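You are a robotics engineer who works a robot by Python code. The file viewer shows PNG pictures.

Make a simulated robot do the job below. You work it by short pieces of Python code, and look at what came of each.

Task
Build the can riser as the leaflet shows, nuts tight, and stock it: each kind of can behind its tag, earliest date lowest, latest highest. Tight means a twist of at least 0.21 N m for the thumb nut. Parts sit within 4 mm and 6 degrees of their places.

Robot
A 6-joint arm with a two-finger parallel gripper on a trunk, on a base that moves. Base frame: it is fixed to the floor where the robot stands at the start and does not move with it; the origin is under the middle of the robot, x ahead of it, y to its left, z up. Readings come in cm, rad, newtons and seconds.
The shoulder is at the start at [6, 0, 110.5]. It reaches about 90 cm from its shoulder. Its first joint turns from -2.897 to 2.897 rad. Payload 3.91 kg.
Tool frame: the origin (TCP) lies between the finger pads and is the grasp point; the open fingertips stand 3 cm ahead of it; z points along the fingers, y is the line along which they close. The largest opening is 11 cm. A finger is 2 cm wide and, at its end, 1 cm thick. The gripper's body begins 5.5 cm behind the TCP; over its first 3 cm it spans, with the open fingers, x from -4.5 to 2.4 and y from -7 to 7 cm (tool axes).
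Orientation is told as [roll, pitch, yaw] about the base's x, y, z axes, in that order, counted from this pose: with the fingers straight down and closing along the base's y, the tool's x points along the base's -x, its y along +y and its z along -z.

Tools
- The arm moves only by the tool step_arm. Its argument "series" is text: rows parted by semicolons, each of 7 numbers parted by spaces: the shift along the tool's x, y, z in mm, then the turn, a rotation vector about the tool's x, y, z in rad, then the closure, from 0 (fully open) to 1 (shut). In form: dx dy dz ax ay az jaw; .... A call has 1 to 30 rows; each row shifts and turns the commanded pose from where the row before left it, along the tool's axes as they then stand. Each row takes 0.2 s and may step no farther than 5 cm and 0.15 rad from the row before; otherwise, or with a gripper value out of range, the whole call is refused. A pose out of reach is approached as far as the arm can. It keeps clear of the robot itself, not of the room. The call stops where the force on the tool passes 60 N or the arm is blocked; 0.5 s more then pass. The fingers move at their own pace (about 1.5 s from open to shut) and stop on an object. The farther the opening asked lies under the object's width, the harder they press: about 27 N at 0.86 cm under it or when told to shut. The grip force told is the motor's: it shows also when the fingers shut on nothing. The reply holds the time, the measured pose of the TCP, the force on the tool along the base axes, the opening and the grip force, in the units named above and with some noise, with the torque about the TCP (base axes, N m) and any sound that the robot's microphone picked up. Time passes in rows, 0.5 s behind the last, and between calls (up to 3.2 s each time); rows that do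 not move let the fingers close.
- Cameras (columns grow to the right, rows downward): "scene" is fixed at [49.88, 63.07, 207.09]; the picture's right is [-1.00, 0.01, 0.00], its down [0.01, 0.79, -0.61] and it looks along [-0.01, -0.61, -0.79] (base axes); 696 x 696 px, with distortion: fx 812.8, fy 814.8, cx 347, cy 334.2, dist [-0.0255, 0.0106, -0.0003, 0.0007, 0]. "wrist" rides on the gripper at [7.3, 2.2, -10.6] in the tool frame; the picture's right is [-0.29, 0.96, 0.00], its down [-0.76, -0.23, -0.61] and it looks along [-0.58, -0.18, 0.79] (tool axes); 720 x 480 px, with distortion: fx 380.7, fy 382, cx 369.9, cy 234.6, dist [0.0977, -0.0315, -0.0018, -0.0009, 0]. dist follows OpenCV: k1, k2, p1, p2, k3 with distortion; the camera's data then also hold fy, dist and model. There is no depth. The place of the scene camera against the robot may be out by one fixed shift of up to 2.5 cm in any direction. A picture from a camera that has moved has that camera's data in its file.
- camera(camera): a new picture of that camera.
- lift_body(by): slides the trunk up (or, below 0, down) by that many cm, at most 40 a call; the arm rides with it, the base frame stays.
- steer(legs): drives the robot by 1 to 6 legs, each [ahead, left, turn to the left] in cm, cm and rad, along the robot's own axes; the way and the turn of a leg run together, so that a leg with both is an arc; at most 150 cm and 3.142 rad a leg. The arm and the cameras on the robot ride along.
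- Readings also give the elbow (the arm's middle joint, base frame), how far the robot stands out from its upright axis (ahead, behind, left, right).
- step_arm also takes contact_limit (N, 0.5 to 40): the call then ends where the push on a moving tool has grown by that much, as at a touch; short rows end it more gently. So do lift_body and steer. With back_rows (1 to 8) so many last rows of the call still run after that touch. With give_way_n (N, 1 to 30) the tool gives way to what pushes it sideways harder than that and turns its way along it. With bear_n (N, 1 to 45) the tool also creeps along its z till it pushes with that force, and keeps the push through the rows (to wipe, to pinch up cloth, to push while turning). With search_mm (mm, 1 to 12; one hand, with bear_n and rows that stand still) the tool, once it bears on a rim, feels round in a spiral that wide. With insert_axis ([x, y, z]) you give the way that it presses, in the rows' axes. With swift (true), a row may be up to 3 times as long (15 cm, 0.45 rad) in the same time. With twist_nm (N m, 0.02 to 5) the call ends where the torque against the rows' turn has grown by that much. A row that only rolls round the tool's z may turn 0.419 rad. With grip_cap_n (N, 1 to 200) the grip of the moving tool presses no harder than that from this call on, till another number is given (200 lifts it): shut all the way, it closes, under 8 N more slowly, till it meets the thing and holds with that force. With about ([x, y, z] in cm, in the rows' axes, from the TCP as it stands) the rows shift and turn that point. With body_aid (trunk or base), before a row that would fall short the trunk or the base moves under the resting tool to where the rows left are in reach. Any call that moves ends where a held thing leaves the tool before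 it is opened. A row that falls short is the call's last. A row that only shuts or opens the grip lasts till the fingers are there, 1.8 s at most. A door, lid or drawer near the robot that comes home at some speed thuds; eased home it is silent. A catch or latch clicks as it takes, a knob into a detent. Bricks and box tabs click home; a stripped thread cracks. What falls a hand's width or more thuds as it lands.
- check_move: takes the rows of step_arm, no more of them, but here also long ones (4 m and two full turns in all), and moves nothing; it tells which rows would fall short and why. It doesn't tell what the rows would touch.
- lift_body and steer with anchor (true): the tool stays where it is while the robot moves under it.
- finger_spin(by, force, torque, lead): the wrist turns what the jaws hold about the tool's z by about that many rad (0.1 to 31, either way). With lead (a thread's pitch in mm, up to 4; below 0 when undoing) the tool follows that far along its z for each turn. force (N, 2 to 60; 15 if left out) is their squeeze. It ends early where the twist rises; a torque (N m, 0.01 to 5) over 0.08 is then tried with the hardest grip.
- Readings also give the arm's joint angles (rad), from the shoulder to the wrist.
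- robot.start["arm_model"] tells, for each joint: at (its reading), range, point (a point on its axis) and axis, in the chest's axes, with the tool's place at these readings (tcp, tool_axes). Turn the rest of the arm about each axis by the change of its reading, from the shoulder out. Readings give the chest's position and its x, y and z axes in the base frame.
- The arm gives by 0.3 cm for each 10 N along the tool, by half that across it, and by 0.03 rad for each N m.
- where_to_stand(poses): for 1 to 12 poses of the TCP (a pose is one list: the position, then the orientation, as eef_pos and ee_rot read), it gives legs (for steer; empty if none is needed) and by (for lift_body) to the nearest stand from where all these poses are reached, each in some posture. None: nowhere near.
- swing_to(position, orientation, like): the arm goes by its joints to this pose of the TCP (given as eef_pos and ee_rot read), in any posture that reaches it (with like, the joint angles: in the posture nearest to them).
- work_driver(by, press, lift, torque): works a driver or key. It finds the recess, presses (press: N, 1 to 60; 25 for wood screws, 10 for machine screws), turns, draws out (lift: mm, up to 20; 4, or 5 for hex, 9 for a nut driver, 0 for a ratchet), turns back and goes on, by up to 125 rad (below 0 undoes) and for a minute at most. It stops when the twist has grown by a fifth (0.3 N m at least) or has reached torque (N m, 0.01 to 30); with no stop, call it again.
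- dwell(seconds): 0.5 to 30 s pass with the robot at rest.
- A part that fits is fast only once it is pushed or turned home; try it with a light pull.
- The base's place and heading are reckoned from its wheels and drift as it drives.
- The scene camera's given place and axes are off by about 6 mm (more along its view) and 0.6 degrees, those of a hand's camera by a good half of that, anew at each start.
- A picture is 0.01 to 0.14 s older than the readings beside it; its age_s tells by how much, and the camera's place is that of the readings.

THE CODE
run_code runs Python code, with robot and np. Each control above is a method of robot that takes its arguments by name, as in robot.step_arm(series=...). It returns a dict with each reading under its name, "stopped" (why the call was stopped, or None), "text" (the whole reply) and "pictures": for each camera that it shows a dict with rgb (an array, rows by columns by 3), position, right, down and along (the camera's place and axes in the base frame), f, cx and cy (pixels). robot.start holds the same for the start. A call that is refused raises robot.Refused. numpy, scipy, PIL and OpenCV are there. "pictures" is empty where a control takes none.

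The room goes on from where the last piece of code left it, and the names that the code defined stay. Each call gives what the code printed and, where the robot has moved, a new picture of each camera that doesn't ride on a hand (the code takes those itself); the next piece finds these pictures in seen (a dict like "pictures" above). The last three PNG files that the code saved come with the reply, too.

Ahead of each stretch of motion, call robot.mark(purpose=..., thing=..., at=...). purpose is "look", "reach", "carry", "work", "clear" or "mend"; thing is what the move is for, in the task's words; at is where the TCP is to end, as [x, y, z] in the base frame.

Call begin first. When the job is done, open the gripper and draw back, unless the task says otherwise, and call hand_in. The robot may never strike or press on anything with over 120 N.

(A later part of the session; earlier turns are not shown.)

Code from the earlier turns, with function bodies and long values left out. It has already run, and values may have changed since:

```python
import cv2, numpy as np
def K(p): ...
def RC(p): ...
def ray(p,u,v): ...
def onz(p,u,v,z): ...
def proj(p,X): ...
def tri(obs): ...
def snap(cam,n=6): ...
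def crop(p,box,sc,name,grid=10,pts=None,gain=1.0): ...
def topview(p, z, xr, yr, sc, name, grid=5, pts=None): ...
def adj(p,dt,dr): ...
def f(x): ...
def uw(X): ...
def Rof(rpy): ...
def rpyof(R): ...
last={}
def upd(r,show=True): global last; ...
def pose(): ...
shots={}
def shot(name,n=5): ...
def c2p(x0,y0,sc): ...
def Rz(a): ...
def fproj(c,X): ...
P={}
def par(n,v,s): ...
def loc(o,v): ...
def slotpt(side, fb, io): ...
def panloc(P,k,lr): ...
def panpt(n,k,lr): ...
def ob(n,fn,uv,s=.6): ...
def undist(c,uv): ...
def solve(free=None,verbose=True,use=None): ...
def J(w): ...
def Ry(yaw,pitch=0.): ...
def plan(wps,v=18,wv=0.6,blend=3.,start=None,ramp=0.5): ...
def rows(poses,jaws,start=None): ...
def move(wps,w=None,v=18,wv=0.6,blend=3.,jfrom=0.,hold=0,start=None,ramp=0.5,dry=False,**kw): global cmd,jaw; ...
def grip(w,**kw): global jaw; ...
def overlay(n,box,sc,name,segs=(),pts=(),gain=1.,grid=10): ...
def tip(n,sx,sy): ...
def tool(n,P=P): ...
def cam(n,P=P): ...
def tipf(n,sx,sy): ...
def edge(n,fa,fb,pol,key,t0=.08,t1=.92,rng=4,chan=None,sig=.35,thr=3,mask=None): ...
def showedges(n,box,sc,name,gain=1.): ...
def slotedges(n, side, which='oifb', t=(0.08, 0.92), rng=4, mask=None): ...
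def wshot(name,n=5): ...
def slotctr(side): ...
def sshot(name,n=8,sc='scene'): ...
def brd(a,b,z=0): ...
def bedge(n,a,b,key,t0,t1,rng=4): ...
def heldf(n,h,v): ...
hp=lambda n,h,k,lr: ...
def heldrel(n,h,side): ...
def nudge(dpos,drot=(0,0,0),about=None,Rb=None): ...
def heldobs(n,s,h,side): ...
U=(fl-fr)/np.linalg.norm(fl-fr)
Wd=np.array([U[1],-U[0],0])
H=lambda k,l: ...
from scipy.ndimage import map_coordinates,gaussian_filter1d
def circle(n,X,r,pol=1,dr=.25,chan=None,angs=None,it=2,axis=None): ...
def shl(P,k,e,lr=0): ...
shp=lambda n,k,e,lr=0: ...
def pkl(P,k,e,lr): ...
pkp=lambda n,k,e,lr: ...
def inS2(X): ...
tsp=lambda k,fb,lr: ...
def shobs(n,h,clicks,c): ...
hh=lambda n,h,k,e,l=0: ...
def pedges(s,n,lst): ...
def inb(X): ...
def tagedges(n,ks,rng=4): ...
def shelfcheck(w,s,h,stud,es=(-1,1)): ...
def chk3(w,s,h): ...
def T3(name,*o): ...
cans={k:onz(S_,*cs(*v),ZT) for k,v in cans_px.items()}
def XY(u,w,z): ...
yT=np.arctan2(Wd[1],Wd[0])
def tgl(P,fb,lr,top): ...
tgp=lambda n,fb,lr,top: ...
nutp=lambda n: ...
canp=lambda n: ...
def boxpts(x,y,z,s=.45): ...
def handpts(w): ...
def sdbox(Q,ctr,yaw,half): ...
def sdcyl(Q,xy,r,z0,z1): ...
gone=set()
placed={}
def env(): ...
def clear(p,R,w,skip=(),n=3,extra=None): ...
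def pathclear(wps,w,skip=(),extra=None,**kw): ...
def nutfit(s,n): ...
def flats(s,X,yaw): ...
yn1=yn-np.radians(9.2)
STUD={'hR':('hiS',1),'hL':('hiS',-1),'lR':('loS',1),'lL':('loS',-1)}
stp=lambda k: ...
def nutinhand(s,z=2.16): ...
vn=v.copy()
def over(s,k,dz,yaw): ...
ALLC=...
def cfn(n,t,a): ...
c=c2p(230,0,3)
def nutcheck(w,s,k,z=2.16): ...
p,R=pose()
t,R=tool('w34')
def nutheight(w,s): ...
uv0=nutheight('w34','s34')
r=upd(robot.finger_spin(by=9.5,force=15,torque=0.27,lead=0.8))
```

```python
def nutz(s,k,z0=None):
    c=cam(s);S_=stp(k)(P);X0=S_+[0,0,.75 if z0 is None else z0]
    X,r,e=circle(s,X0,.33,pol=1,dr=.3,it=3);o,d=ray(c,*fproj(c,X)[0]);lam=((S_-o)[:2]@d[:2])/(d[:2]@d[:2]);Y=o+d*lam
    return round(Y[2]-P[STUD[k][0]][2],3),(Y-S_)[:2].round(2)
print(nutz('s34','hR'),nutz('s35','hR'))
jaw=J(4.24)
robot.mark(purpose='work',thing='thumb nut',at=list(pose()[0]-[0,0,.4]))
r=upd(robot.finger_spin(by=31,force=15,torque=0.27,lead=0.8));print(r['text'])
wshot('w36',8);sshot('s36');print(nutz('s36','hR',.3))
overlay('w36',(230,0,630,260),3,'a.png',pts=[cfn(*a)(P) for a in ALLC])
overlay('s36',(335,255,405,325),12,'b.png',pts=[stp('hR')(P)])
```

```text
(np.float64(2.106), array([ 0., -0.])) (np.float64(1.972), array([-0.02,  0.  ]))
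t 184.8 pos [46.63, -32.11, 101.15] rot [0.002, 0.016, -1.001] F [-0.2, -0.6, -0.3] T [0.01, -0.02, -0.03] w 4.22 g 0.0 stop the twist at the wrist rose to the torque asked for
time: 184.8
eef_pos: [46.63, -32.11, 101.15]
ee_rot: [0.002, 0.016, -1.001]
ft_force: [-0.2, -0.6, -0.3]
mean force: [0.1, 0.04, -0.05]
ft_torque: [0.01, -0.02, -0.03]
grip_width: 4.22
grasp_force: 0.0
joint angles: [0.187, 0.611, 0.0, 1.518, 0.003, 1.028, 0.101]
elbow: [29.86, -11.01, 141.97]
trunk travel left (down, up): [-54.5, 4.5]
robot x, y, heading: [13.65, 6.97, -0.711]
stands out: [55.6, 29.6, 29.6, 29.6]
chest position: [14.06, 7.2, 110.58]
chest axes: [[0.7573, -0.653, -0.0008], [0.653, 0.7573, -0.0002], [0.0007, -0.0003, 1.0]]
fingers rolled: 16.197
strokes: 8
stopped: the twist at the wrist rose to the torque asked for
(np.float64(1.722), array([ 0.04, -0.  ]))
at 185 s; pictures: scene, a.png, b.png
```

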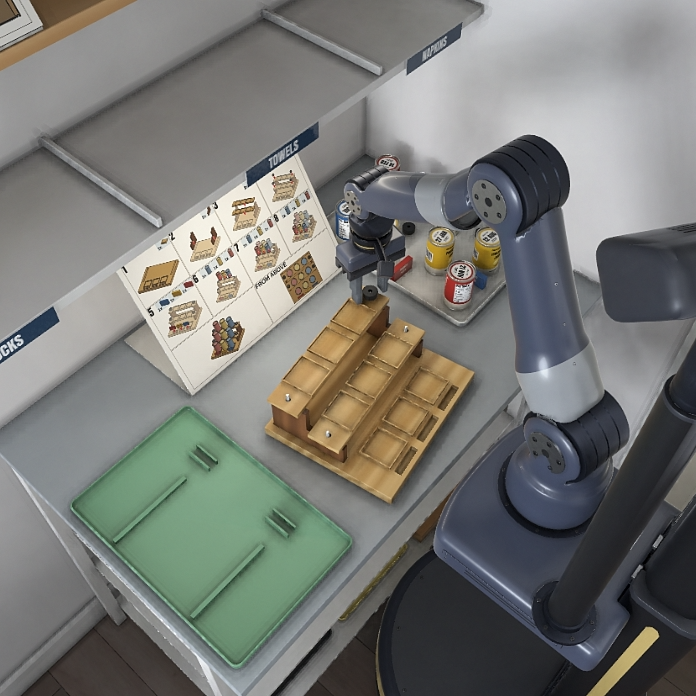

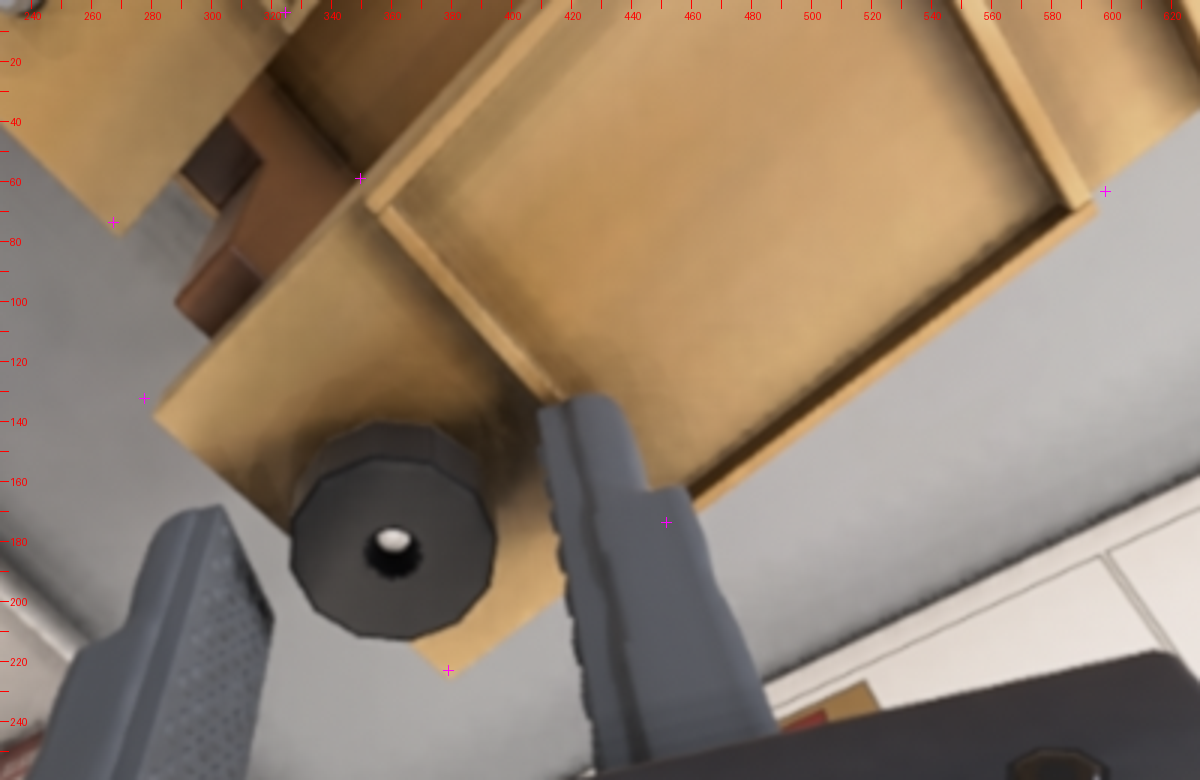

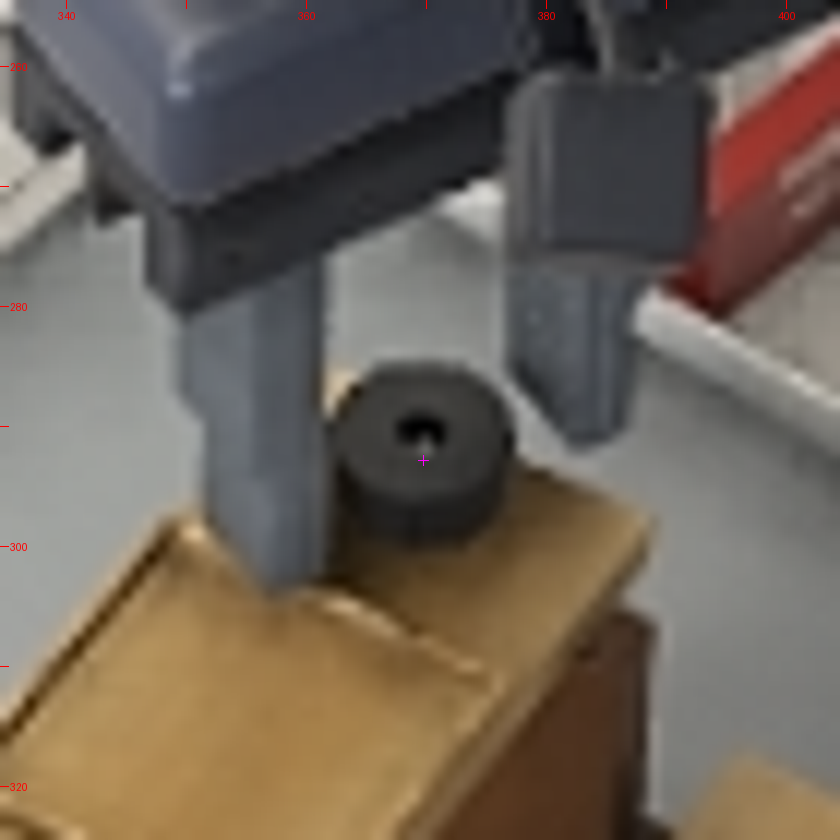

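```python
def polyfit12(s,X,z_off,angs,pol,r=1.36,dr=.25,yaw=0):
    c=cam(s);img=c['rgb'].astype(float).mean(2);rr=np.linspace(r-dr,r+dr,51);pts=[]
    for a in np.radians(angs)+yaw:
        d=np.array([np.cos(a),np.sin(a),0]);uv=fproj(c,X+[0,0,z_off]+np.outer(rr,d));g=pol*gaussian_filter1d(map_coordinates(img,[uv[:,1],uv[:,0]],order=3,prefilter=False),1.5,order=1);pts.append(rr[np.argmax(g)])
    return np.round(pts,2)
c=c2p(230,0,3)
par('hiS2',P['hiS'],[.15,.15,.02,.01])
for a,xy in [(('hiS2','c',(1,-1)),(152,416)),(('loS','c',(1,1)),(119,238)),(('hiS2','p',(1,1,-1)),(364,205)),(('hiS2','p',(1,-1,1)),(1098,212)),(('hiS2','c',(1,1)),(449,678))]: ob('w36',cfn(*a),c(*xy),.6)
c=c2p(335,255,12);ob('s36',cfn('hiS2','c',(1,-1)),c(658,521),.4)
for a,xy in [(('hiS2','c',(-1,1)),None)]: pass
solve(free=['n_w36','hiS2'],use=['w36','s36'],verbose=False);print(P['n_w36'],P['hiS2']-P['hiS'])
X0=stp('hR')(P)+[0,0,.5];yw=last['ee_rot'][2]
Xw,r,e=circle('w36',X0,1.36,pol=1,dr=.2,angs=np.degrees(yw)+np.arange(-100,101,8),it=3);Xs,r2,e2=circle('s36',X0,1.36,pol=1,dr=.3,angs=np.arange(-180,1,10),it=3);print(Xw,r,Xs,r2)
Xt,er=tri([(cam('w36'),*fproj(cam('w36'),Xw)[0]),(cam('s36'),*fproj(cam('s36'),Xs)[0])]);print('nut top over shelf',Xt[2]-P['hiS2'][2],er,inb(Xt))
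for hgt in (1.4,1.5,1.6,1.7): print(hgt,polyfit12('w36',Xt,-hgt,np.arange(140,221,10),1,yaw=yw))
t,R=tool('w32')
for hgt in (1.4,1.5,1.6,1.7): print('held',hgt,polyfit12('w32',t+R@[-.06,0,2.03],-hgt,np.arange(140,221,10),1,yaw=yn1))
```

```text
{'w36': 0.55, 's36': 0.21}
[-0.027  0.225  0.046  0.     0.    -0.   ] [-0.005 -0.023 -0.004  0.002]
[ 46.536 -31.897  98.914] 1.3811207699128238 [ 46.521 -32.034  98.914] 1.3290852995904197
nut top over shelf 1.9726578107502206 [array([0.4, 0.3]), array([0.1, 0.1])] [  3.834 -12.626  11.3  ]
1.4 [1.19 1.16 1.15 1.18 1.19 1.33 1.54 1.58 1.58]
1.5 [1.15 1.13 1.13 1.14 1.15 1.3  1.45 1.58 1.58]
1.6 [1.13 1.33 1.25 1.13 1.13 1.27 1.41 1.57 1.58]
1.7 [1.29 1.29 1.21 1.28 1.33 1.25 1.36 1.48 1.58]
held 1.4 [1.21 1.19 1.2  1.23 1.21 1.23 1.28 1.27 1.29]
held 1.5 [1.16 1.14 1.16 1.19 1.16 1.18 1.23 1.25 1.27]
held 1.6 [1.14 1.13 1.13 1.14 1.14 1.15 1.19 1.22 1.24]
held 1.7 [1.13 1.13 1.13 1.13 1.13 1.13 1.15 1.2  1.21]
at 185 s; pictures: none, as the robot has not moved
```

```python
def handmask(n):
    # rough mask of what the hand hides in a wrist picture
    p=shots[n];m=np.zeros((480,720),np.uint8);cv2.fillPoly(m,[np.int32([[0,480],[18,425],[85,338],[617,215],[696,297],[720,340],[720,480]])],1)
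    t,R=tool(n);H=handpts(p['w']);c=cam(n)
    for s in(1,-1):
        q=np.concatenate([H['tip'],H['finger']]);q=q[q[:,1]*s>0];cv2.fillConvexPoly(m,cv2.convexHull(np.int32(fproj(c,t+q@R.T))),1)
    return m
def visible(n,X):
    c=cam(n);uv=fproj(c,X);Xc=(X-c['position'])@c['Rc'];h,w=c['rgb'].shape[:2]
    ok=(uv[:,0]>2)&(uv[:,0]<w-2)&(uv[:,1]>2)&(uv[:,1]<h-2)&(Xc[:,2]>0)&((Xc[:,0]**2+Xc[:,1]**2)/Xc[:,2]**2<1.5)
    if n[0]=='w':
        m=handmask(n);ii=np.clip(uv,0,[w-1,h-1]).astype(int);ok&=m[ii[:,1],ii[:,0]]==0
    E=env();d=c['position']-X;d/=np.linalg.norm(d,axis=1)[:,None]
    for s in np.arange(.5,30,.4):
        Q=X+d*s
        for k in list(cans)+['leaflet']:
            if k in E and (k!='leaflet' or True): ok&=E[k](Q)>0
    return ok
uu,ww=np.meshgrid(np.arange(-32,-8,.5),np.arange(45.5,82,.5));X=np.array([XY(a,b,87.7) for a,b in zip(uu.ravel(),ww.ravel())])
E=env();free=np.ones(len(X),bool)
for k in list(cans)+['n2','n3','tR','tB','tY']: free&=E[k](X-[0,0,.5])>1.3
seen_=np.zeros(len(X),bool)
for n in('s19','w1','w5','w25','w26','w32'): seen_|=visible(n,X)
img=np.where(free,np.where(seen_,'.','#'),' ').reshape(uu.shape)
for i in range(len(img)-1,-1,-1): print('%5.1f'%ww[i,0],''.join(img[i][::-1]))
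print('u from -8.5 (left) to -32')
crop(shots['s19'],(315,145,475,255),8,'a.png',gain=1.4)
```

```text
81.5 #######...############...#######           #####
 81.0 ######...#############..#######             ####
 80.5 ######..######################              ####
 80.0 #####..#######################               ###
 79.5 ###      #####################               ###
 79.0 #         #####       #######                #..
 78.5            ###          #####                ...
 78.0             #            #####               ...
 77.5                           ####               ...
 77.0                           ####              ....
 76.5                           ####.            .....
 76.0                            #....           .....
 75.5                            ......        .....##
 75.0                           ..........   .....####
 74.5                           ................######
 74.0                           .........     .#######
 73.5                          ........         ######
 73.0            ..            .......           #####
 72.5 ..        ...#          .......             ####
 72.0 ..... ......####      ........              ####
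 71.5 ...........########...........               ###
 71.0 ......       #####............               ###
 70.5 ....          ####............               ###
 70.0 ...            ##.....      ..               #..
 69.5 ..              #....        .               ...
 69.0 ..              ....                         ...
 68.5 ..               ...                        ...#
 68.0 .                ...          .             ..##
 67.5 .                ...          ..           ..###
 67.0 .                ...          ...         ...###
 66.5 ..               ...          .....    .....####
 66.0 ..              .....        ......    ...######
 65.5 ..              ......      .....        #######
 65.0 ...            .........  ......           #####
 64.5 ....          .................            #####
 64.0 ......      ..................              ####
 63.5 ..............................              ####
 63.0            ..................                ###
 62.5             .................                ###
 62.0             ................#                ##.
 61.5             ..............###                ...
 61.0             ....   ....#######              ....
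 60.5             .         ########              ....
 60.0                        ########            .....
 59.5 ...........             #######            .....
 59.0 ...........             #########        .......
 58.5 ..........               #######...    .........
 58.0 ..........               #####..................
 57.5 ..........               ###...........      ...
 57.0 ..........               ##...........        ..
 56.5 ..........               ............          .
 56.0 ..........               ............          .
 55.5 ..........              .............           
 55.0 ...........             .............           
 54.5 ............           ..............          .
 54.0 .............         ................         .
 53.5 ...............       ....       .....        ..
 53.0 .................       .          ..##      ...
 52.5 .....      ......                   ########....
 52.0 ...         .....                    ########...
 51.5 ..            #..                    #######    
 51.0 .             ##.                    #######    
 50.5 .              ##                     #####     
 50.0                ##                     ###..     
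 49.5                ##                    ##....     
 49.0                 #                    ......     
 48.5                                      .....      
 48.0                #                    ......      
 47.5                .                    ......      
 47.0 .              .        .          .......      
 46.5 ..            ..        ...      ........       
 46.0 ...          ....      ..................       
 45.5 ....        ......    ...................       
u from -8.5 (left) to -32
at 185 s; pictures: a.png
```

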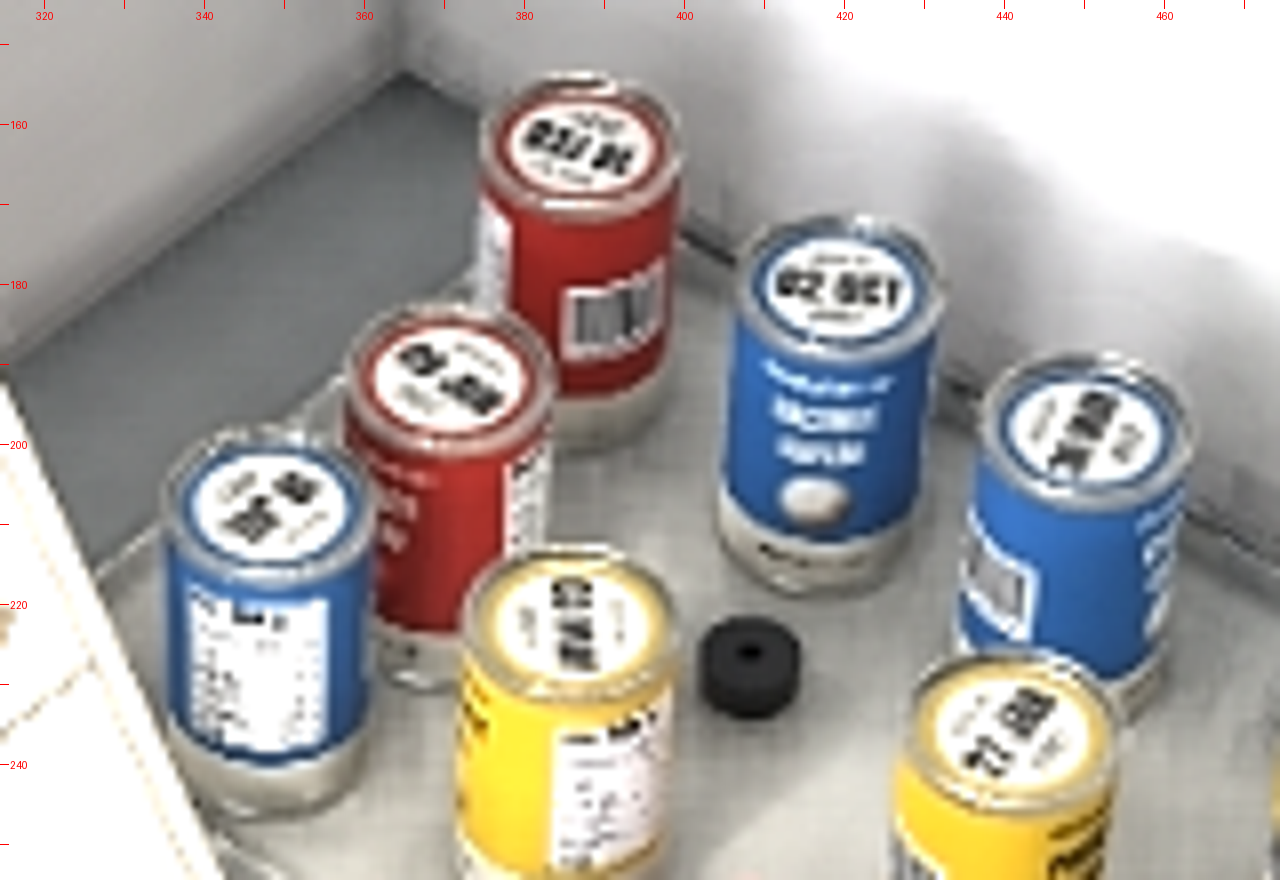

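```python
P['hiS']=P['hiS2'].copy()
hid=X[free&~seen_]
def vis_from(p,R,w=3.7):
    shots['wtmp']=dict(shots['w26']);shots['wtmp'].update(tcp=np.array(p),R=R,w=w);return visible('wtmp',hid)
hu=hid@U;hw=hid@Wd
regions={'back-left':(hw>79)&(hu>-17.5),'back-mid':(hw>77)&(hu<=-17.5)&(hu>-25),'wall74':(hw>71)&(hw<77)&(hu<-28),'wall66':(hw>63)&(hw<69)&(hu<-28)}
for dy in(-60,-45,-30,-15,0,15):
    v=vis_from(np.r_[P['n2'],100.5],Ry(yT+np.radians(dy)));print(dy,{k:round(v[m].mean(),2) for k,m in regions.items()})
placed['nut_hR']=lambda Q:sdcyl(Q,stp('hR')(P)[:2],1.4,97.3,99.0)
p,R=pose();yn2=yT+np.radians(-25)
wps=[(p+[0,0,3.2],Ry(last['ee_rot'][2])),(XY(-4,57.5,103),Ry(yn2)),(XY(-11,61.5,100.5),Ry(yn2)),(np.r_[P['n2'],100.3],Ry(yn2))]
print(pathclear(wps,3.7));move(wps,v=14,dry=True)
```

```text
-60 {'back-left': np.float64(0.34), 'back-mid': np.float64(0.15), 'wall74': np.float64(0.0), 'wall66': np.float64(0.17)}
-45 {'back-left': np.float64(0.27), 'back-mid': np.float64(0.21), 'wall74': np.float64(0.0), 'wall66': np.float64(0.0)}
-30 {'back-left': np.float64(0.28), 'back-mid': np.float64(0.0), 'wall74': np.float64(0.0), 'wall66': np.float64(0.36)}
-15 {'back-left': np.float64(0.25), 'back-mid': np.float64(0.0), 'wall74': np.float64(0.0), 'wall66': np.float64(0.32)}
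0 {'back-left': np.float64(0.18), 'back-mid': np.float64(0.56), 'wall74': np.float64(0.0), 'wall66': np.float64(0.28)}
15 {'back-left': np.float64(0.0), 'back-mid': np.float64(0.66), 'wall74': np.float64(0.02), 'wall66': np.float64(0.28)}
[(0.43, 'tip', 'p_nut_hR'), (0.98, 'tip', 'high'), (1.13, 'wrist', 'shelf'), (2.73, 'tip', 'Y_may')]
15 rows every row is in reach
at 185 s; pictures: scene
```

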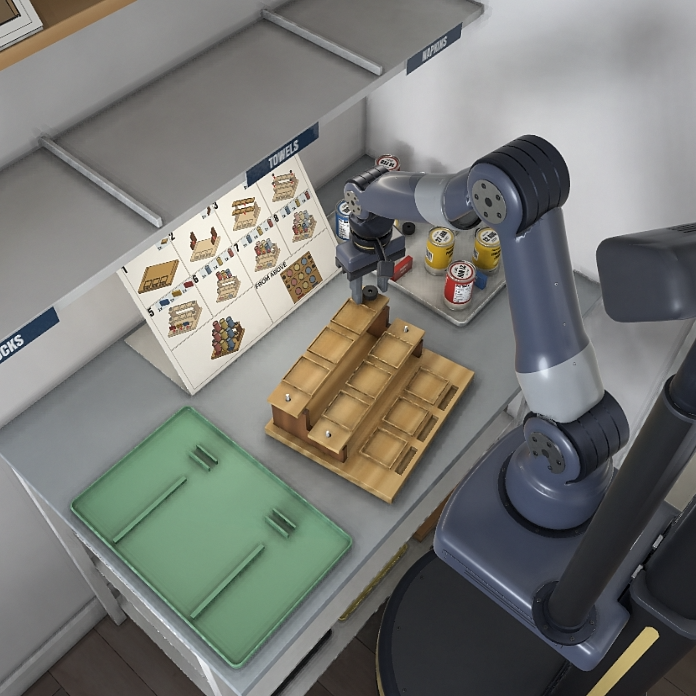

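```python
p,R=pose();yv=yT+np.radians(3)
robot.mark(purpose='clear',thing='thumb nut',at=list(p+[0,0,3]))
wps=[(p+[0,0,2.6],Ry(last['ee_rot'][2])),(XY(-3,56.3,102),Ry(yT-.2)),(XY(-10,60,100.2),Ry(yT-.1)),(np.r_[P['n2'],99.8],Ry(yv))]
print(pathclear(wps,4.2,blend=1.2))
robot.mark(purpose='reach',thing='second thumb nut',at=[*P['n2'],89.9])
move(wps,v=14,blend=1.2,w=3.7,jfrom=.3)
wshot('w37',10);sshot('s37')
overlay('w37',(0,0,720,480),2,'a.png',grid=0,gain=1.2)
```

```text
[(0.68, 'tip', 'p_nut_hR'), (0.97, 'tip', 'high'), (2.27, 'tip', 'Y_may'), (2.32, 'tip', 'B_oct')]
t 189.0 pos [37.86, -59.6, 99.8] rot [-0.001, 0.0, -0.656] F [0.4, -0.3, -0.1] T [0.0, 0.01, -0.03] w 3.72 g 0.2 stop None
  err [-0.19  0.09  0.  ] [-0.001  0.001 -0.002] q [0.559, 1.178, 0.0, 0.506, -0.002, 1.454, -0.613] trunk [-54.5, 4.5]
   ["joints allow a turn about the tool's z of: [3.491, -2.269]"]
at 189 s; pictures: scene, a.png
```

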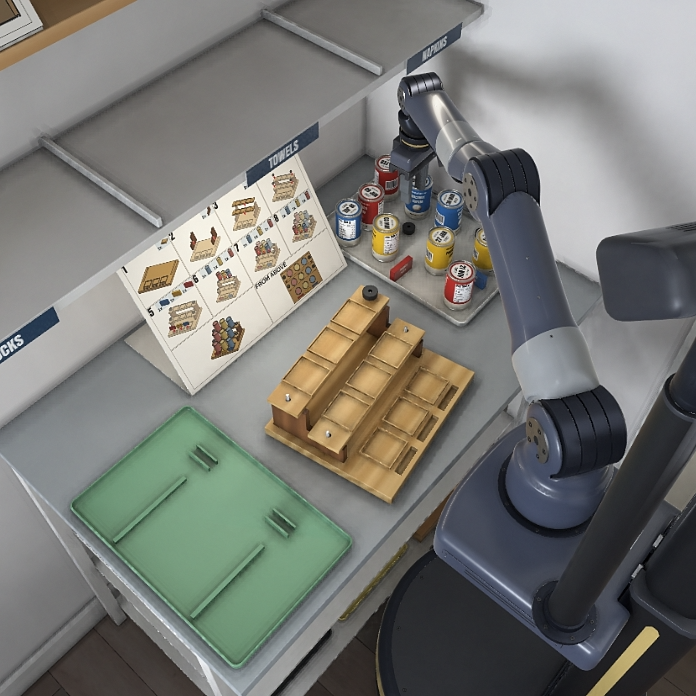

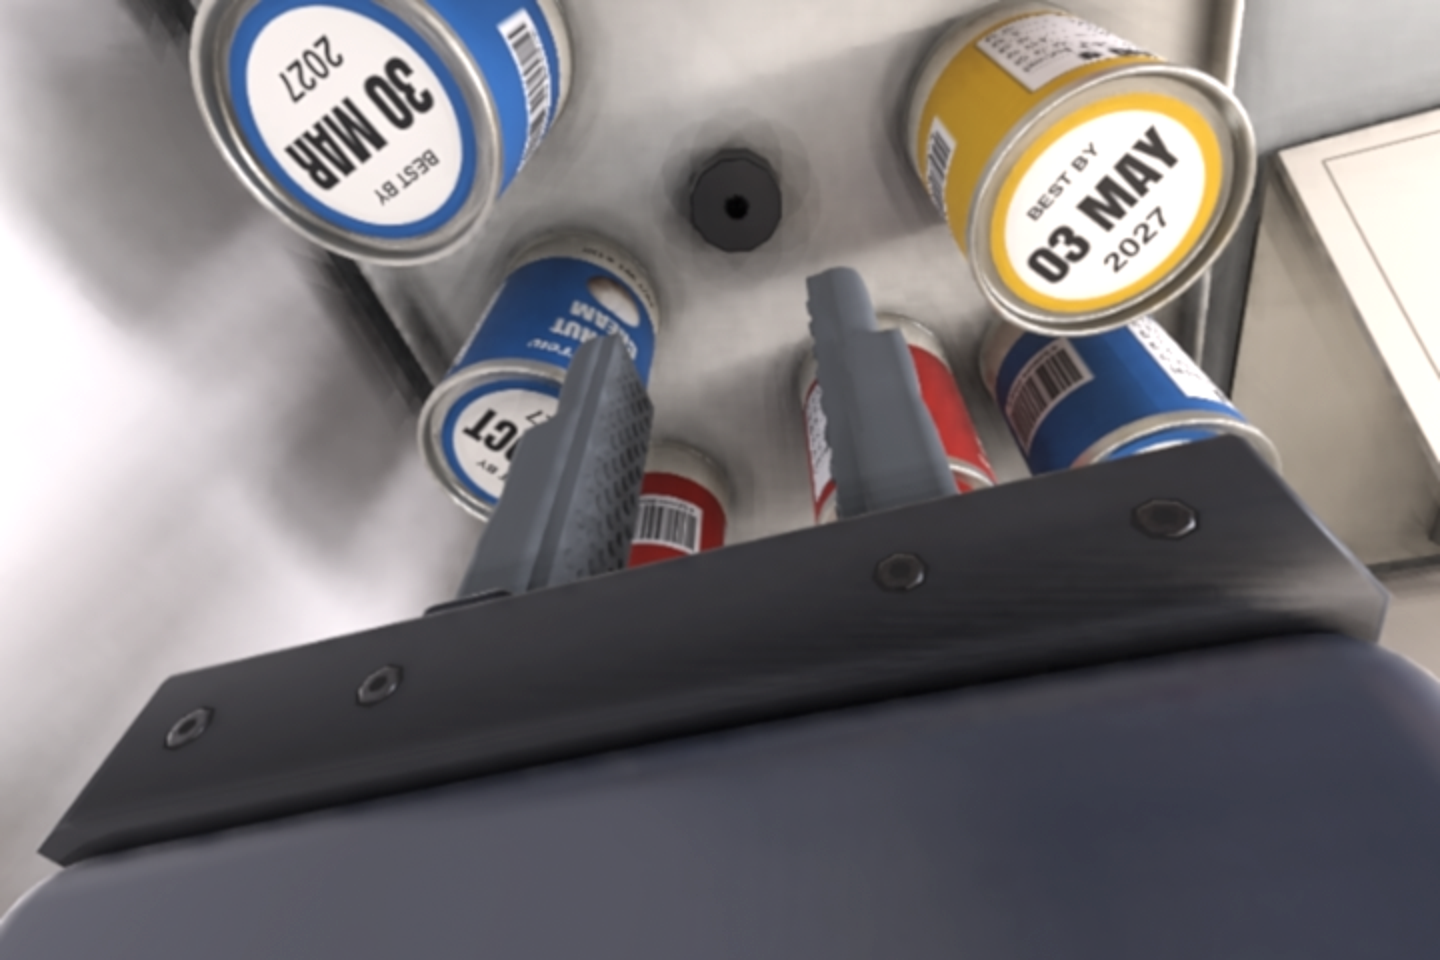

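```python
print(nutfit('w37','n2'))
for k in('B_mar','Y_may'):
    X_,r,e=circle('w37',canp(k)(P),1.9,pol=-1,dr=.4,chan=[1,0,0] if k[0]=='B' else [0,0,1],it=3);print(k,X_-canp(k)(P),r,e);ob('w37',canp(k),fproj(cam('w37'),X_)[0],.6)
solve(free=['n_w37','n2','B_mar','Y_may','zz'],verbose=False);print(P['n_w37'],P['n2'],P['zz'])
fl=flats('w37',nutp('n2')(P),yv);print(fl)
seen_|=visible('w37',X)
img=np.where(free,np.where(seen_,'.','#'),' ').reshape(uu.shape)
for i in range(len(img)-1,25,-2): print('%5.1f'%ww[i,0],''.join(img[i][::-1]))
for d in(0,-30,-60): print(d,clear(np.r_[P['n2'],89.9],Ry(yv+np.radians(fl['flat_deg']+d)),3.6,skip=['n2']))
print('back rim',[uw(onz(cam('s19'),*c2p(315,145,8)(*xy),87.3)).round(1) for xy in((105,567),(335,378),(465,270))])
```

```text
(array([ 38.163, -59.676,  87.743]), np.float64(0.3396128045350171), 0.009768014638579759)
B_mar [0.091 0.022 0.   ] 1.9105626667632223 2.275641261432061e-15
Y_may [0.13  0.035 0.   ] 1.9103987800489024 2.3894310623110837e-15
{'s0': 0.42, 'w1': 0.52, 'w0': 0.5, 'w2': 0.37, 'w3': 0.45, 'w5': 1.01, 'w9': 0.54, 'w10': 0.61, 'w11': 0.61, 'w13': 0.35, 'w14': 0.24, 's16': 0.32, 'w16': 0.49, 's11': 0.39, 's12': 0.08, 's17': 0.09, 'w19': 0.28, 'w21': 0.36, 's21': 0.2, 'w22': 0.37, 's22': 0.4, 's23': 0.46, 'w25': 0.47, 's19': 0.38, 'w26': 0.41, 's25': 0.32, 'w32': 0.47, 'w33': 0.72, 'w36': 0.55, 's36': 0.21, 'w37': 0.04, 'w1e': 0.14, 's0e': 0.13, 'w2e': 0.09, 'w3e': 0.12, 'w0e': 0.13, 'w5e': 0.39, 's5e': 0.16, 'w6e': 0.07, 'w9e': 0.12, 'w11e': 0.32, 's11e': 0.17, 'w16e': 0.1, 's16e': 0.12, 'w17e': 0.1, 's19e': 0.22, 's18e': 0.14, 's21e': 0.1, 'w21e': 0.21, 'w22e': 0.24, 'w23e': 0.23}
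[-0.052  0.04  -0.022 -0.     0.001  0.   ] [ 38.055 -59.686] [86.196 87.743 94.569]
{'r': np.float64(1.397), 'amp': np.float64(0.019), 'flat_deg': np.float64(-14.1)}
 81.5 #######...############...#######           #####
 80.5 ######..#################.....              ####
 79.5 ###      ...#############.....               ###
 78.5            .##          #....                ...
 77.5                           ....               ...
 76.5                           .....            .....
 75.5                            ......        .....##
 74.5                           ................######
 73.5                          ........         ######
 72.5 ..        ....          .......             ####
 71.5 ...........#.....##...........               ###
 70.5 ....          ................               #..
 69.5 ..              .....        .               ...
 68.5 ..               ...                        ....
 67.5 .                ...          ..           .....
 66.5 ..               ...          .....    .....###.
 65.5 ..              ......      .....        #######
 64.5 ....          .................            #####
 63.5 ..............................              ####
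 62.5             .................                ###
 61.5             ..............###                ...
 60.5             .         ########              ....
 59.5 ...........             #######            .....
 58.5 ..........               #######...    .........
0 [(0.55, 'finger', 'B_oct'), (0.83, 'body', 'B_mar'), (0.83, 'body', 'B_oct')]
-30 [(0.83, 'body', 'B_mar'), (0.83, 'body', 'B_oct'), (0.83, 'body', 'R_jun')]
-60 [(0.83, 'body', 'B_mar'), (0.83, 'body', 'B_oct'), (0.83, 'body', 'R_jun')]
back rim [array([-12.4,  82.8,  87.3]), array([-22. ,  83. ,  87.3]), array([-27.7,  83.2,  87.3])]
at 189 s; pictures: none, as the robot has not moved
```

```python
yn2=yv+np.radians(fl['flat_deg']-30)
g=np.r_[P['n2'],89.9]
robot.mark(purpose='reach',thing='second thumb nut',at=list(g))
wps=[(g+[0,0,6.5]-P['n_w37'][:3],Ry(yn2)),(g+[0,0,1.6]-P['n_w37'][:3],Ry(yn2))]
print(pathclear(wps,3.7,blend=1))
move(wps,v=8,wv=.8,blend=1)
wshot('w38',10)
print(nutfit('w38','n2'));solve(free=['n_w38'],use=['w38'],verbose=False);print(P['n_w38'])
overlay('w38',(0,0,720,480),2,'a.png',grid=0,gain=1.2)
```

```text
[(0.84, 'tip', 'n2'), (1.57, 'tip', 'B_oct'), (2.14, 'finger', 'B_mar'), (2.27, 'tip', 'Y_may')]
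t 191.5 pos [38.27, -59.72, 91.54] rot [0.002, 0.001, -1.422] F [0.1, -0.6, 0.2] T [0.02, 0.02, -0.01] w 3.72 g 0.1 stop None
  err [0.16 0.01 0.02] [ 0.001 -0.002  0.002] q [0.555, 1.285, 0.0, 0.545, 0.002, 1.312, 0.152] trunk [-54.5, 4.5]
   ["joints allow a turn about the tool's z of: [2.793, -3.142]"]
(array([ 38.207, -59.73 ,  87.743]), np.float64(0.3383587449407142), 0.00926058907068308)
{'w38': 0.05}
[-0.135  0.002 -0.038  0.     0.     0.   ]
at 192 s; pictures: scene, a.png
```

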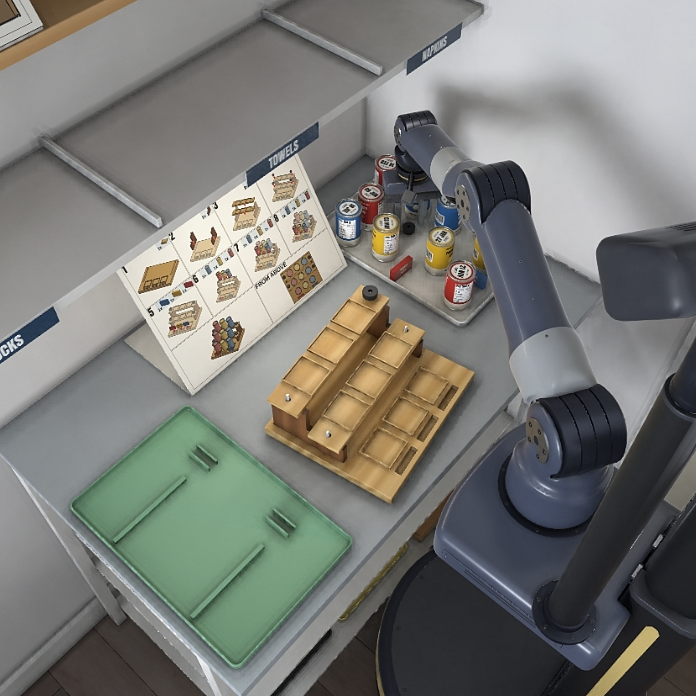

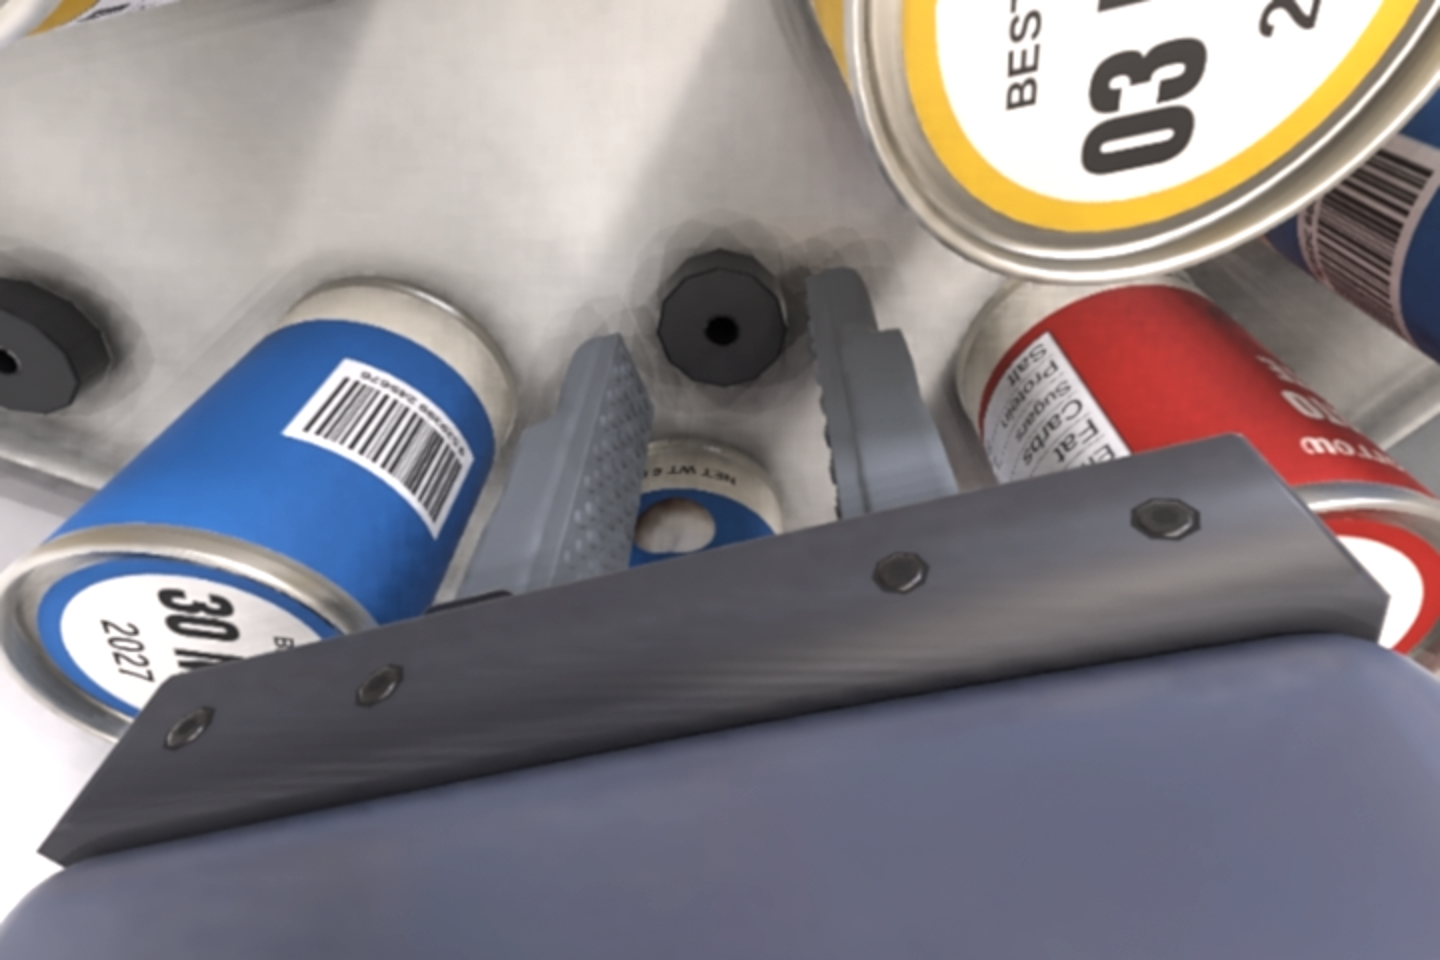

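```python
g=np.r_[P['n2'],89.9]-P['n_w38'][:3]
robot.mark(purpose='reach',thing='second thumb nut',at=list(g))
r=move([(g,Ry(yn2))],v=2.5,contact_limit=3,ramp=.2)
if r['stopped'] is None: grip(0)
wshot('w39',10)
v,rr,e=nutinhand('w39',last['eef_pos'][2]-87.74);print(v,rr)
overlay('w39',(0,0,720,480),2,'a.png',grid=0,gain=1.2)
overlay('w38',(560,70,720,270),6,'b.png',gain=1.7,pts=[XY(a,b,86.3) for a in(-12,-14,-16) for b in(78,80,82)])
```

```text
t 193.0 pos [38.06, -59.62, 89.91] rot [0.002, 0.001, -1.425] F [-0.1, -0.2, 0.5] T [-0.03, 0.03, -0.01] w 3.72 g 0.1 stop None
  err [-0.13  0.07 -0.03] [ 0.001 -0.002 -0.002] q [0.559, 1.307, 0.0, 0.55, 0.002, 1.285, 0.157] trunk [-54.5, 4.5]
   ["joints allow a turn about the tool's z of: [2.793, -3.142]"]
t 193.8 pos [38.02, -59.75, 89.92] rot [0.001, 0.005, -1.43] F [0.5, 0.3, -0.3] T [0.0, 0.01, 0.0] w 2.7 g 26.5 stop None
[-0.046 -0.019  2.18 ] 0.3401949717425234
at 194 s; pictures: scene, a.png, b.png
```

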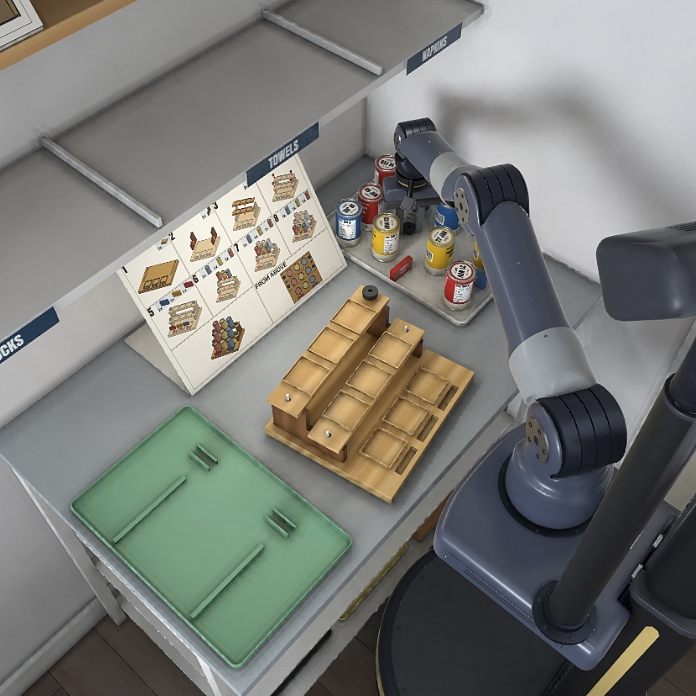

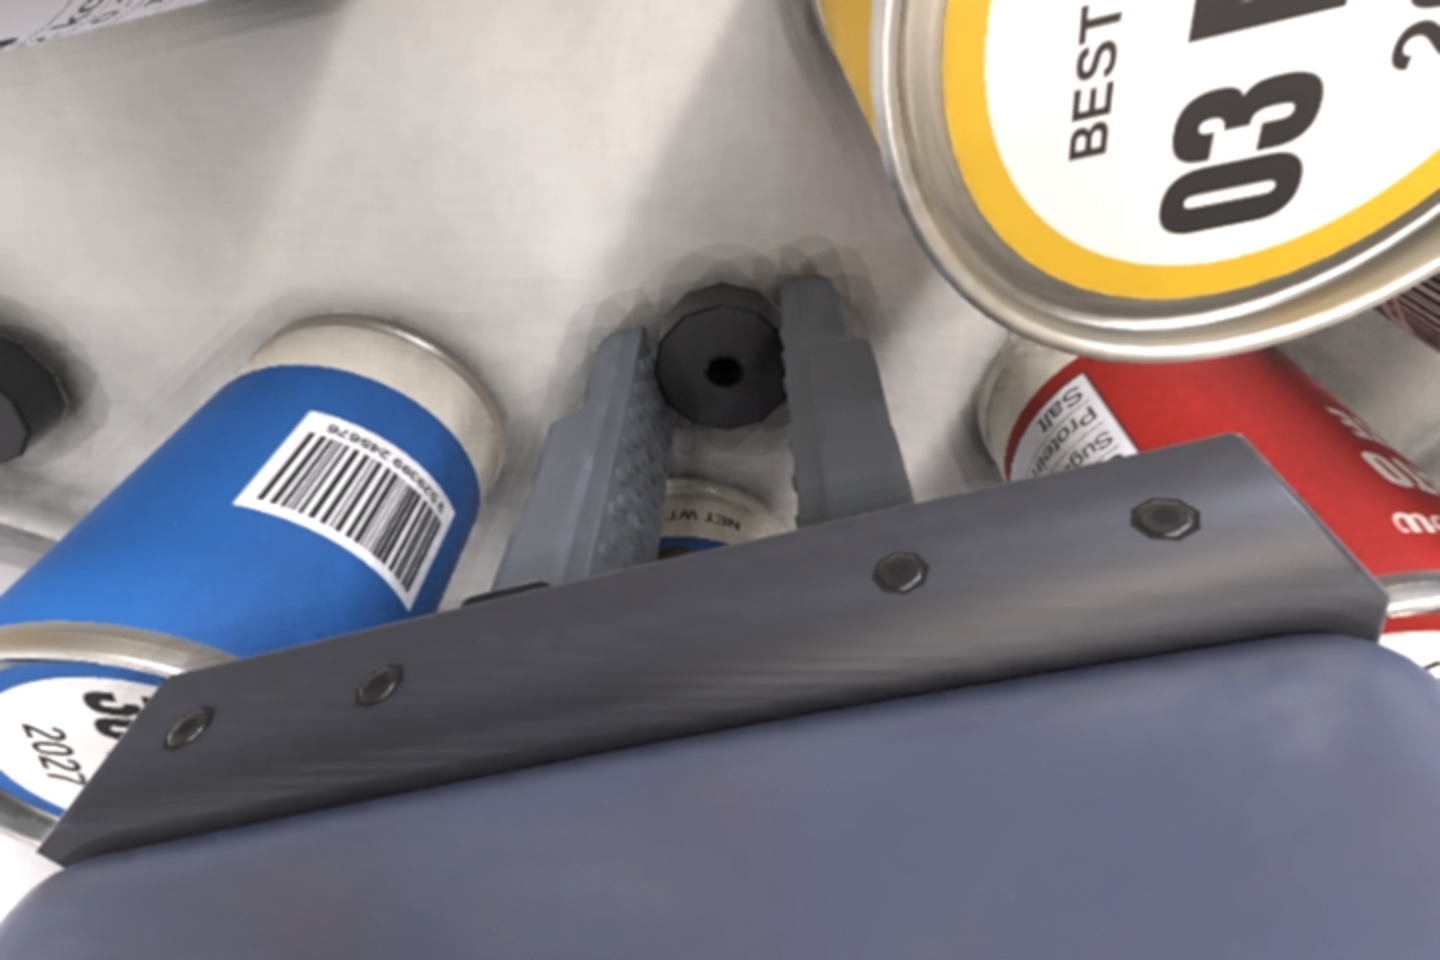

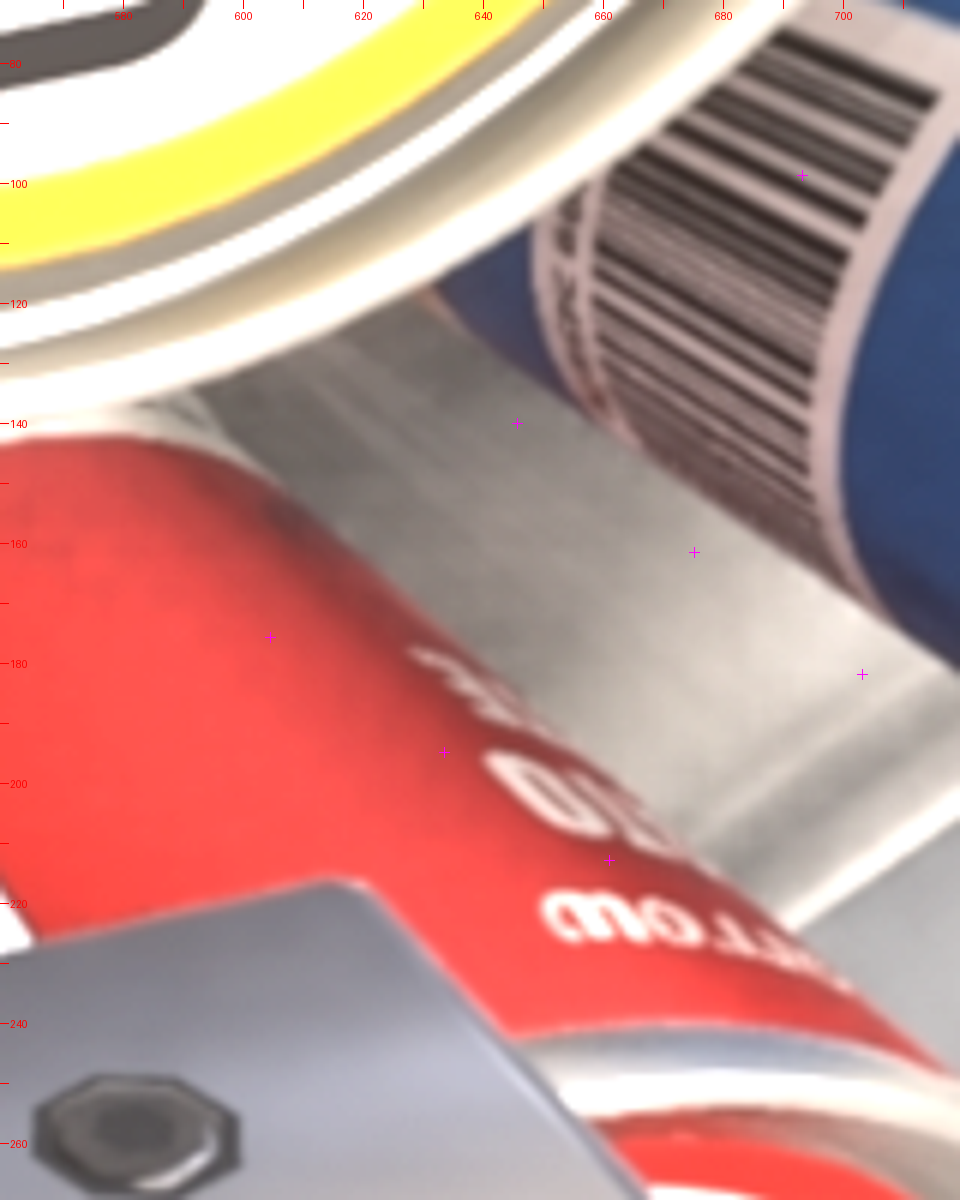

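```python
vn=v.copy();gone.add('n2')
from scipy.ndimage import binary_dilation
uu,ww=np.meshgrid(np.arange(-34,-6,.5),np.arange(44,84,.5));X=np.array([XY(a,b,87.5) for a,b in zip(uu.ravel(),ww.ravel())])
E=env();free=(uu.ravel()>-31.8)&(uu.ravel()<-8.6)&(ww.ravel()>45.8)&(ww.ravel()<81.4)
for k in list(cans)+['n3','tR','tB','tY']: free&=E[k](X-[0,0,.5])>1.3
seen_=np.zeros(len(X),bool)
for n in('s19','w1','w5','w25','w26','w32','w37','w38','w39'): seen_|=visible(n,X)
disk=np.hypot(*np.meshgrid(np.arange(-2,3),np.arange(-2,3)))<=2.1
def cand(): return X[free&~binary_dilation(seen_.reshape(uu.shape),disk).ravel()]
hid=cand();print([(round(q@U,1),round(q@Wd,1)) for q in hid])
crop(shots['w38'],(0,100,120,260),6,'a.png',gain=1.7)
```

```text
[(np.float64(-16.0), np.float64(49.5)), (np.float64(-27.5), np.float64(50.5)), (np.float64(-28.5), np.float64(51.0)), (np.float64(-28.0), np.float64(51.0)), (np.float64(-27.5), np.float64(51.0)), (np.float64(-27.0), np.float64(51.0)), (np.float64(-29.5), np.float64(51.5)), (np.float64(-29.0), np.float64(51.5)), (np.float64(-28.5), np.float64(51.5)), (np.float64(-28.0), np.float64(51.5)), (np.float64(-27.5), np.float64(51.5)), (np.float64(-27.0), np.float64(51.5)), (np.float64(-29.5), np.float64(52.0)), (np.float64(-29.0), np.float64(52.0)), (np.float64(-28.5), np.float64(52.0)), (np.float64(-28.0), np.float64(52.0)), (np.float64(-27.5), np.float64(52.0)), (np.float64(-27.0), np.float64(52.0)), (np.float64(-31.5), np.float64(63.0)), (np.float64(-31.0), np.float64(63.0)), (np.float64(-31.5), np.float64(63.5)), (np.float64(-31.0), np.float64(63.5)), (np.float64(-30.5), np.float64(63.5)), (np.float64(-31.5), np.float64(64.0)), (np.float64(-31.0), np.float64(64.0)), (np.float64(-31.5), np.float64(64.5)), (np.float64(-31.5), np.float64(65.5)),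 (np.float64(-31.0), np.float64(71.5)), (np.float64(-31.5), np.float64(72.0)), (np.float64(-31.0), np.float64(72.0)), (np.float64(-30.5), np.float64(72.0)), (np.float64(-31.5), np.float64(72.5)), (np.float64(-31.0), np.float64(72.5)), (np.float64(-30.5), np.float64(72.5)), (np.float64(-31.5), np.float64(73.0)), (np.float64(-31.0), np.float64(73.0)), (np.float64(-30.5), np.float64(73.0)), (np.float64(-30.0), np.float64(73.0)), (np.float64(-31.5), np.float64(73.5)), (np.float64(-31.0), np.float64(73.5)), (np.float64(-30.5), np.float64(73.5)), (np.float64(-30.0), np.float64(73.5)), (np.float64(-29.5), np.float64(73.5)), (np.float64(-31.5), np.float64(74.0)), (np.float64(-31.0), np.float64(74.0)), (np.float64(-30.5), np.float64(74.0)), (np.float64(-31.5), np.float64(74.5)), (np.float64(-19.5), np.float64(79.0)), (np.float64(-19.5), np.float64(79.5)), (np.float64(-19.0), np.float64(79.5)), (np.float64(-18.5), np.float64(79.5)), (np.float64(-18.0), np.float64(79.5)), (np.float64(-17.5), np.float64(79.5)), (np.float64(-17.0), np.float64(79.5)), (np.float64(-16.5), np.float64(79.5)), (np.float64(-9.0), np.float64(79.5)), (np.float64(-31.0), np.float64(80.0)), (np.float64(-19.0), np.float64(80.0)), (np.float64(-18.5), np.float64(80.0)), (np.float64(-18.0), np.float64(80.0)), (np.float64(-17.5), np.float64(80.0)), (np.float64(-17.0), np.float64(80.0)), (np.float64(-16.5), np.float64(80.0)), (np.float64(-9.5), np.float64(80.0)), (np.float64(-9.0), np.float64(80.0)), (np.float64(-31.5), np.float64(80.5)), (np.float64(-31.0), np.float64(80.5)), (np.float64(-30.5), np.float64(80.5)), (np.float64(-18.5), np.float64(80.5)), (np.float64(-18.0), np.float64(80.5)), (np.float64(-17.5), np.float64(80.5)), (np.float64(-17.0), np.float64(80.5)), (np.float64(-16.5), np.float64(80.5)), (np.float64(-10.0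), np.float64(80.5)), (np.float64(-9.5), np.float64(80.5)), (np.float64(-9.0), np.float64(80.5)), (np.float64(-31.5), np.float64(81.0)), (np.float64(-31.0), np.float64(81.0)), (np.float64(-30.5), np.float64(81.0)), (np.float64(-18.0), np.float64(81.0)), (np.float64(-17.5), np.float64(81.0)), (np.float64(-17.0), np.float64(81.0)), (np.float64(-10.0), np.float64(81.0)), (np.float64(-9.5), np.float64(81.0)), (np.float64(-9.0), np.float64(81.0))]
at 194 s; pictures: a.png
```

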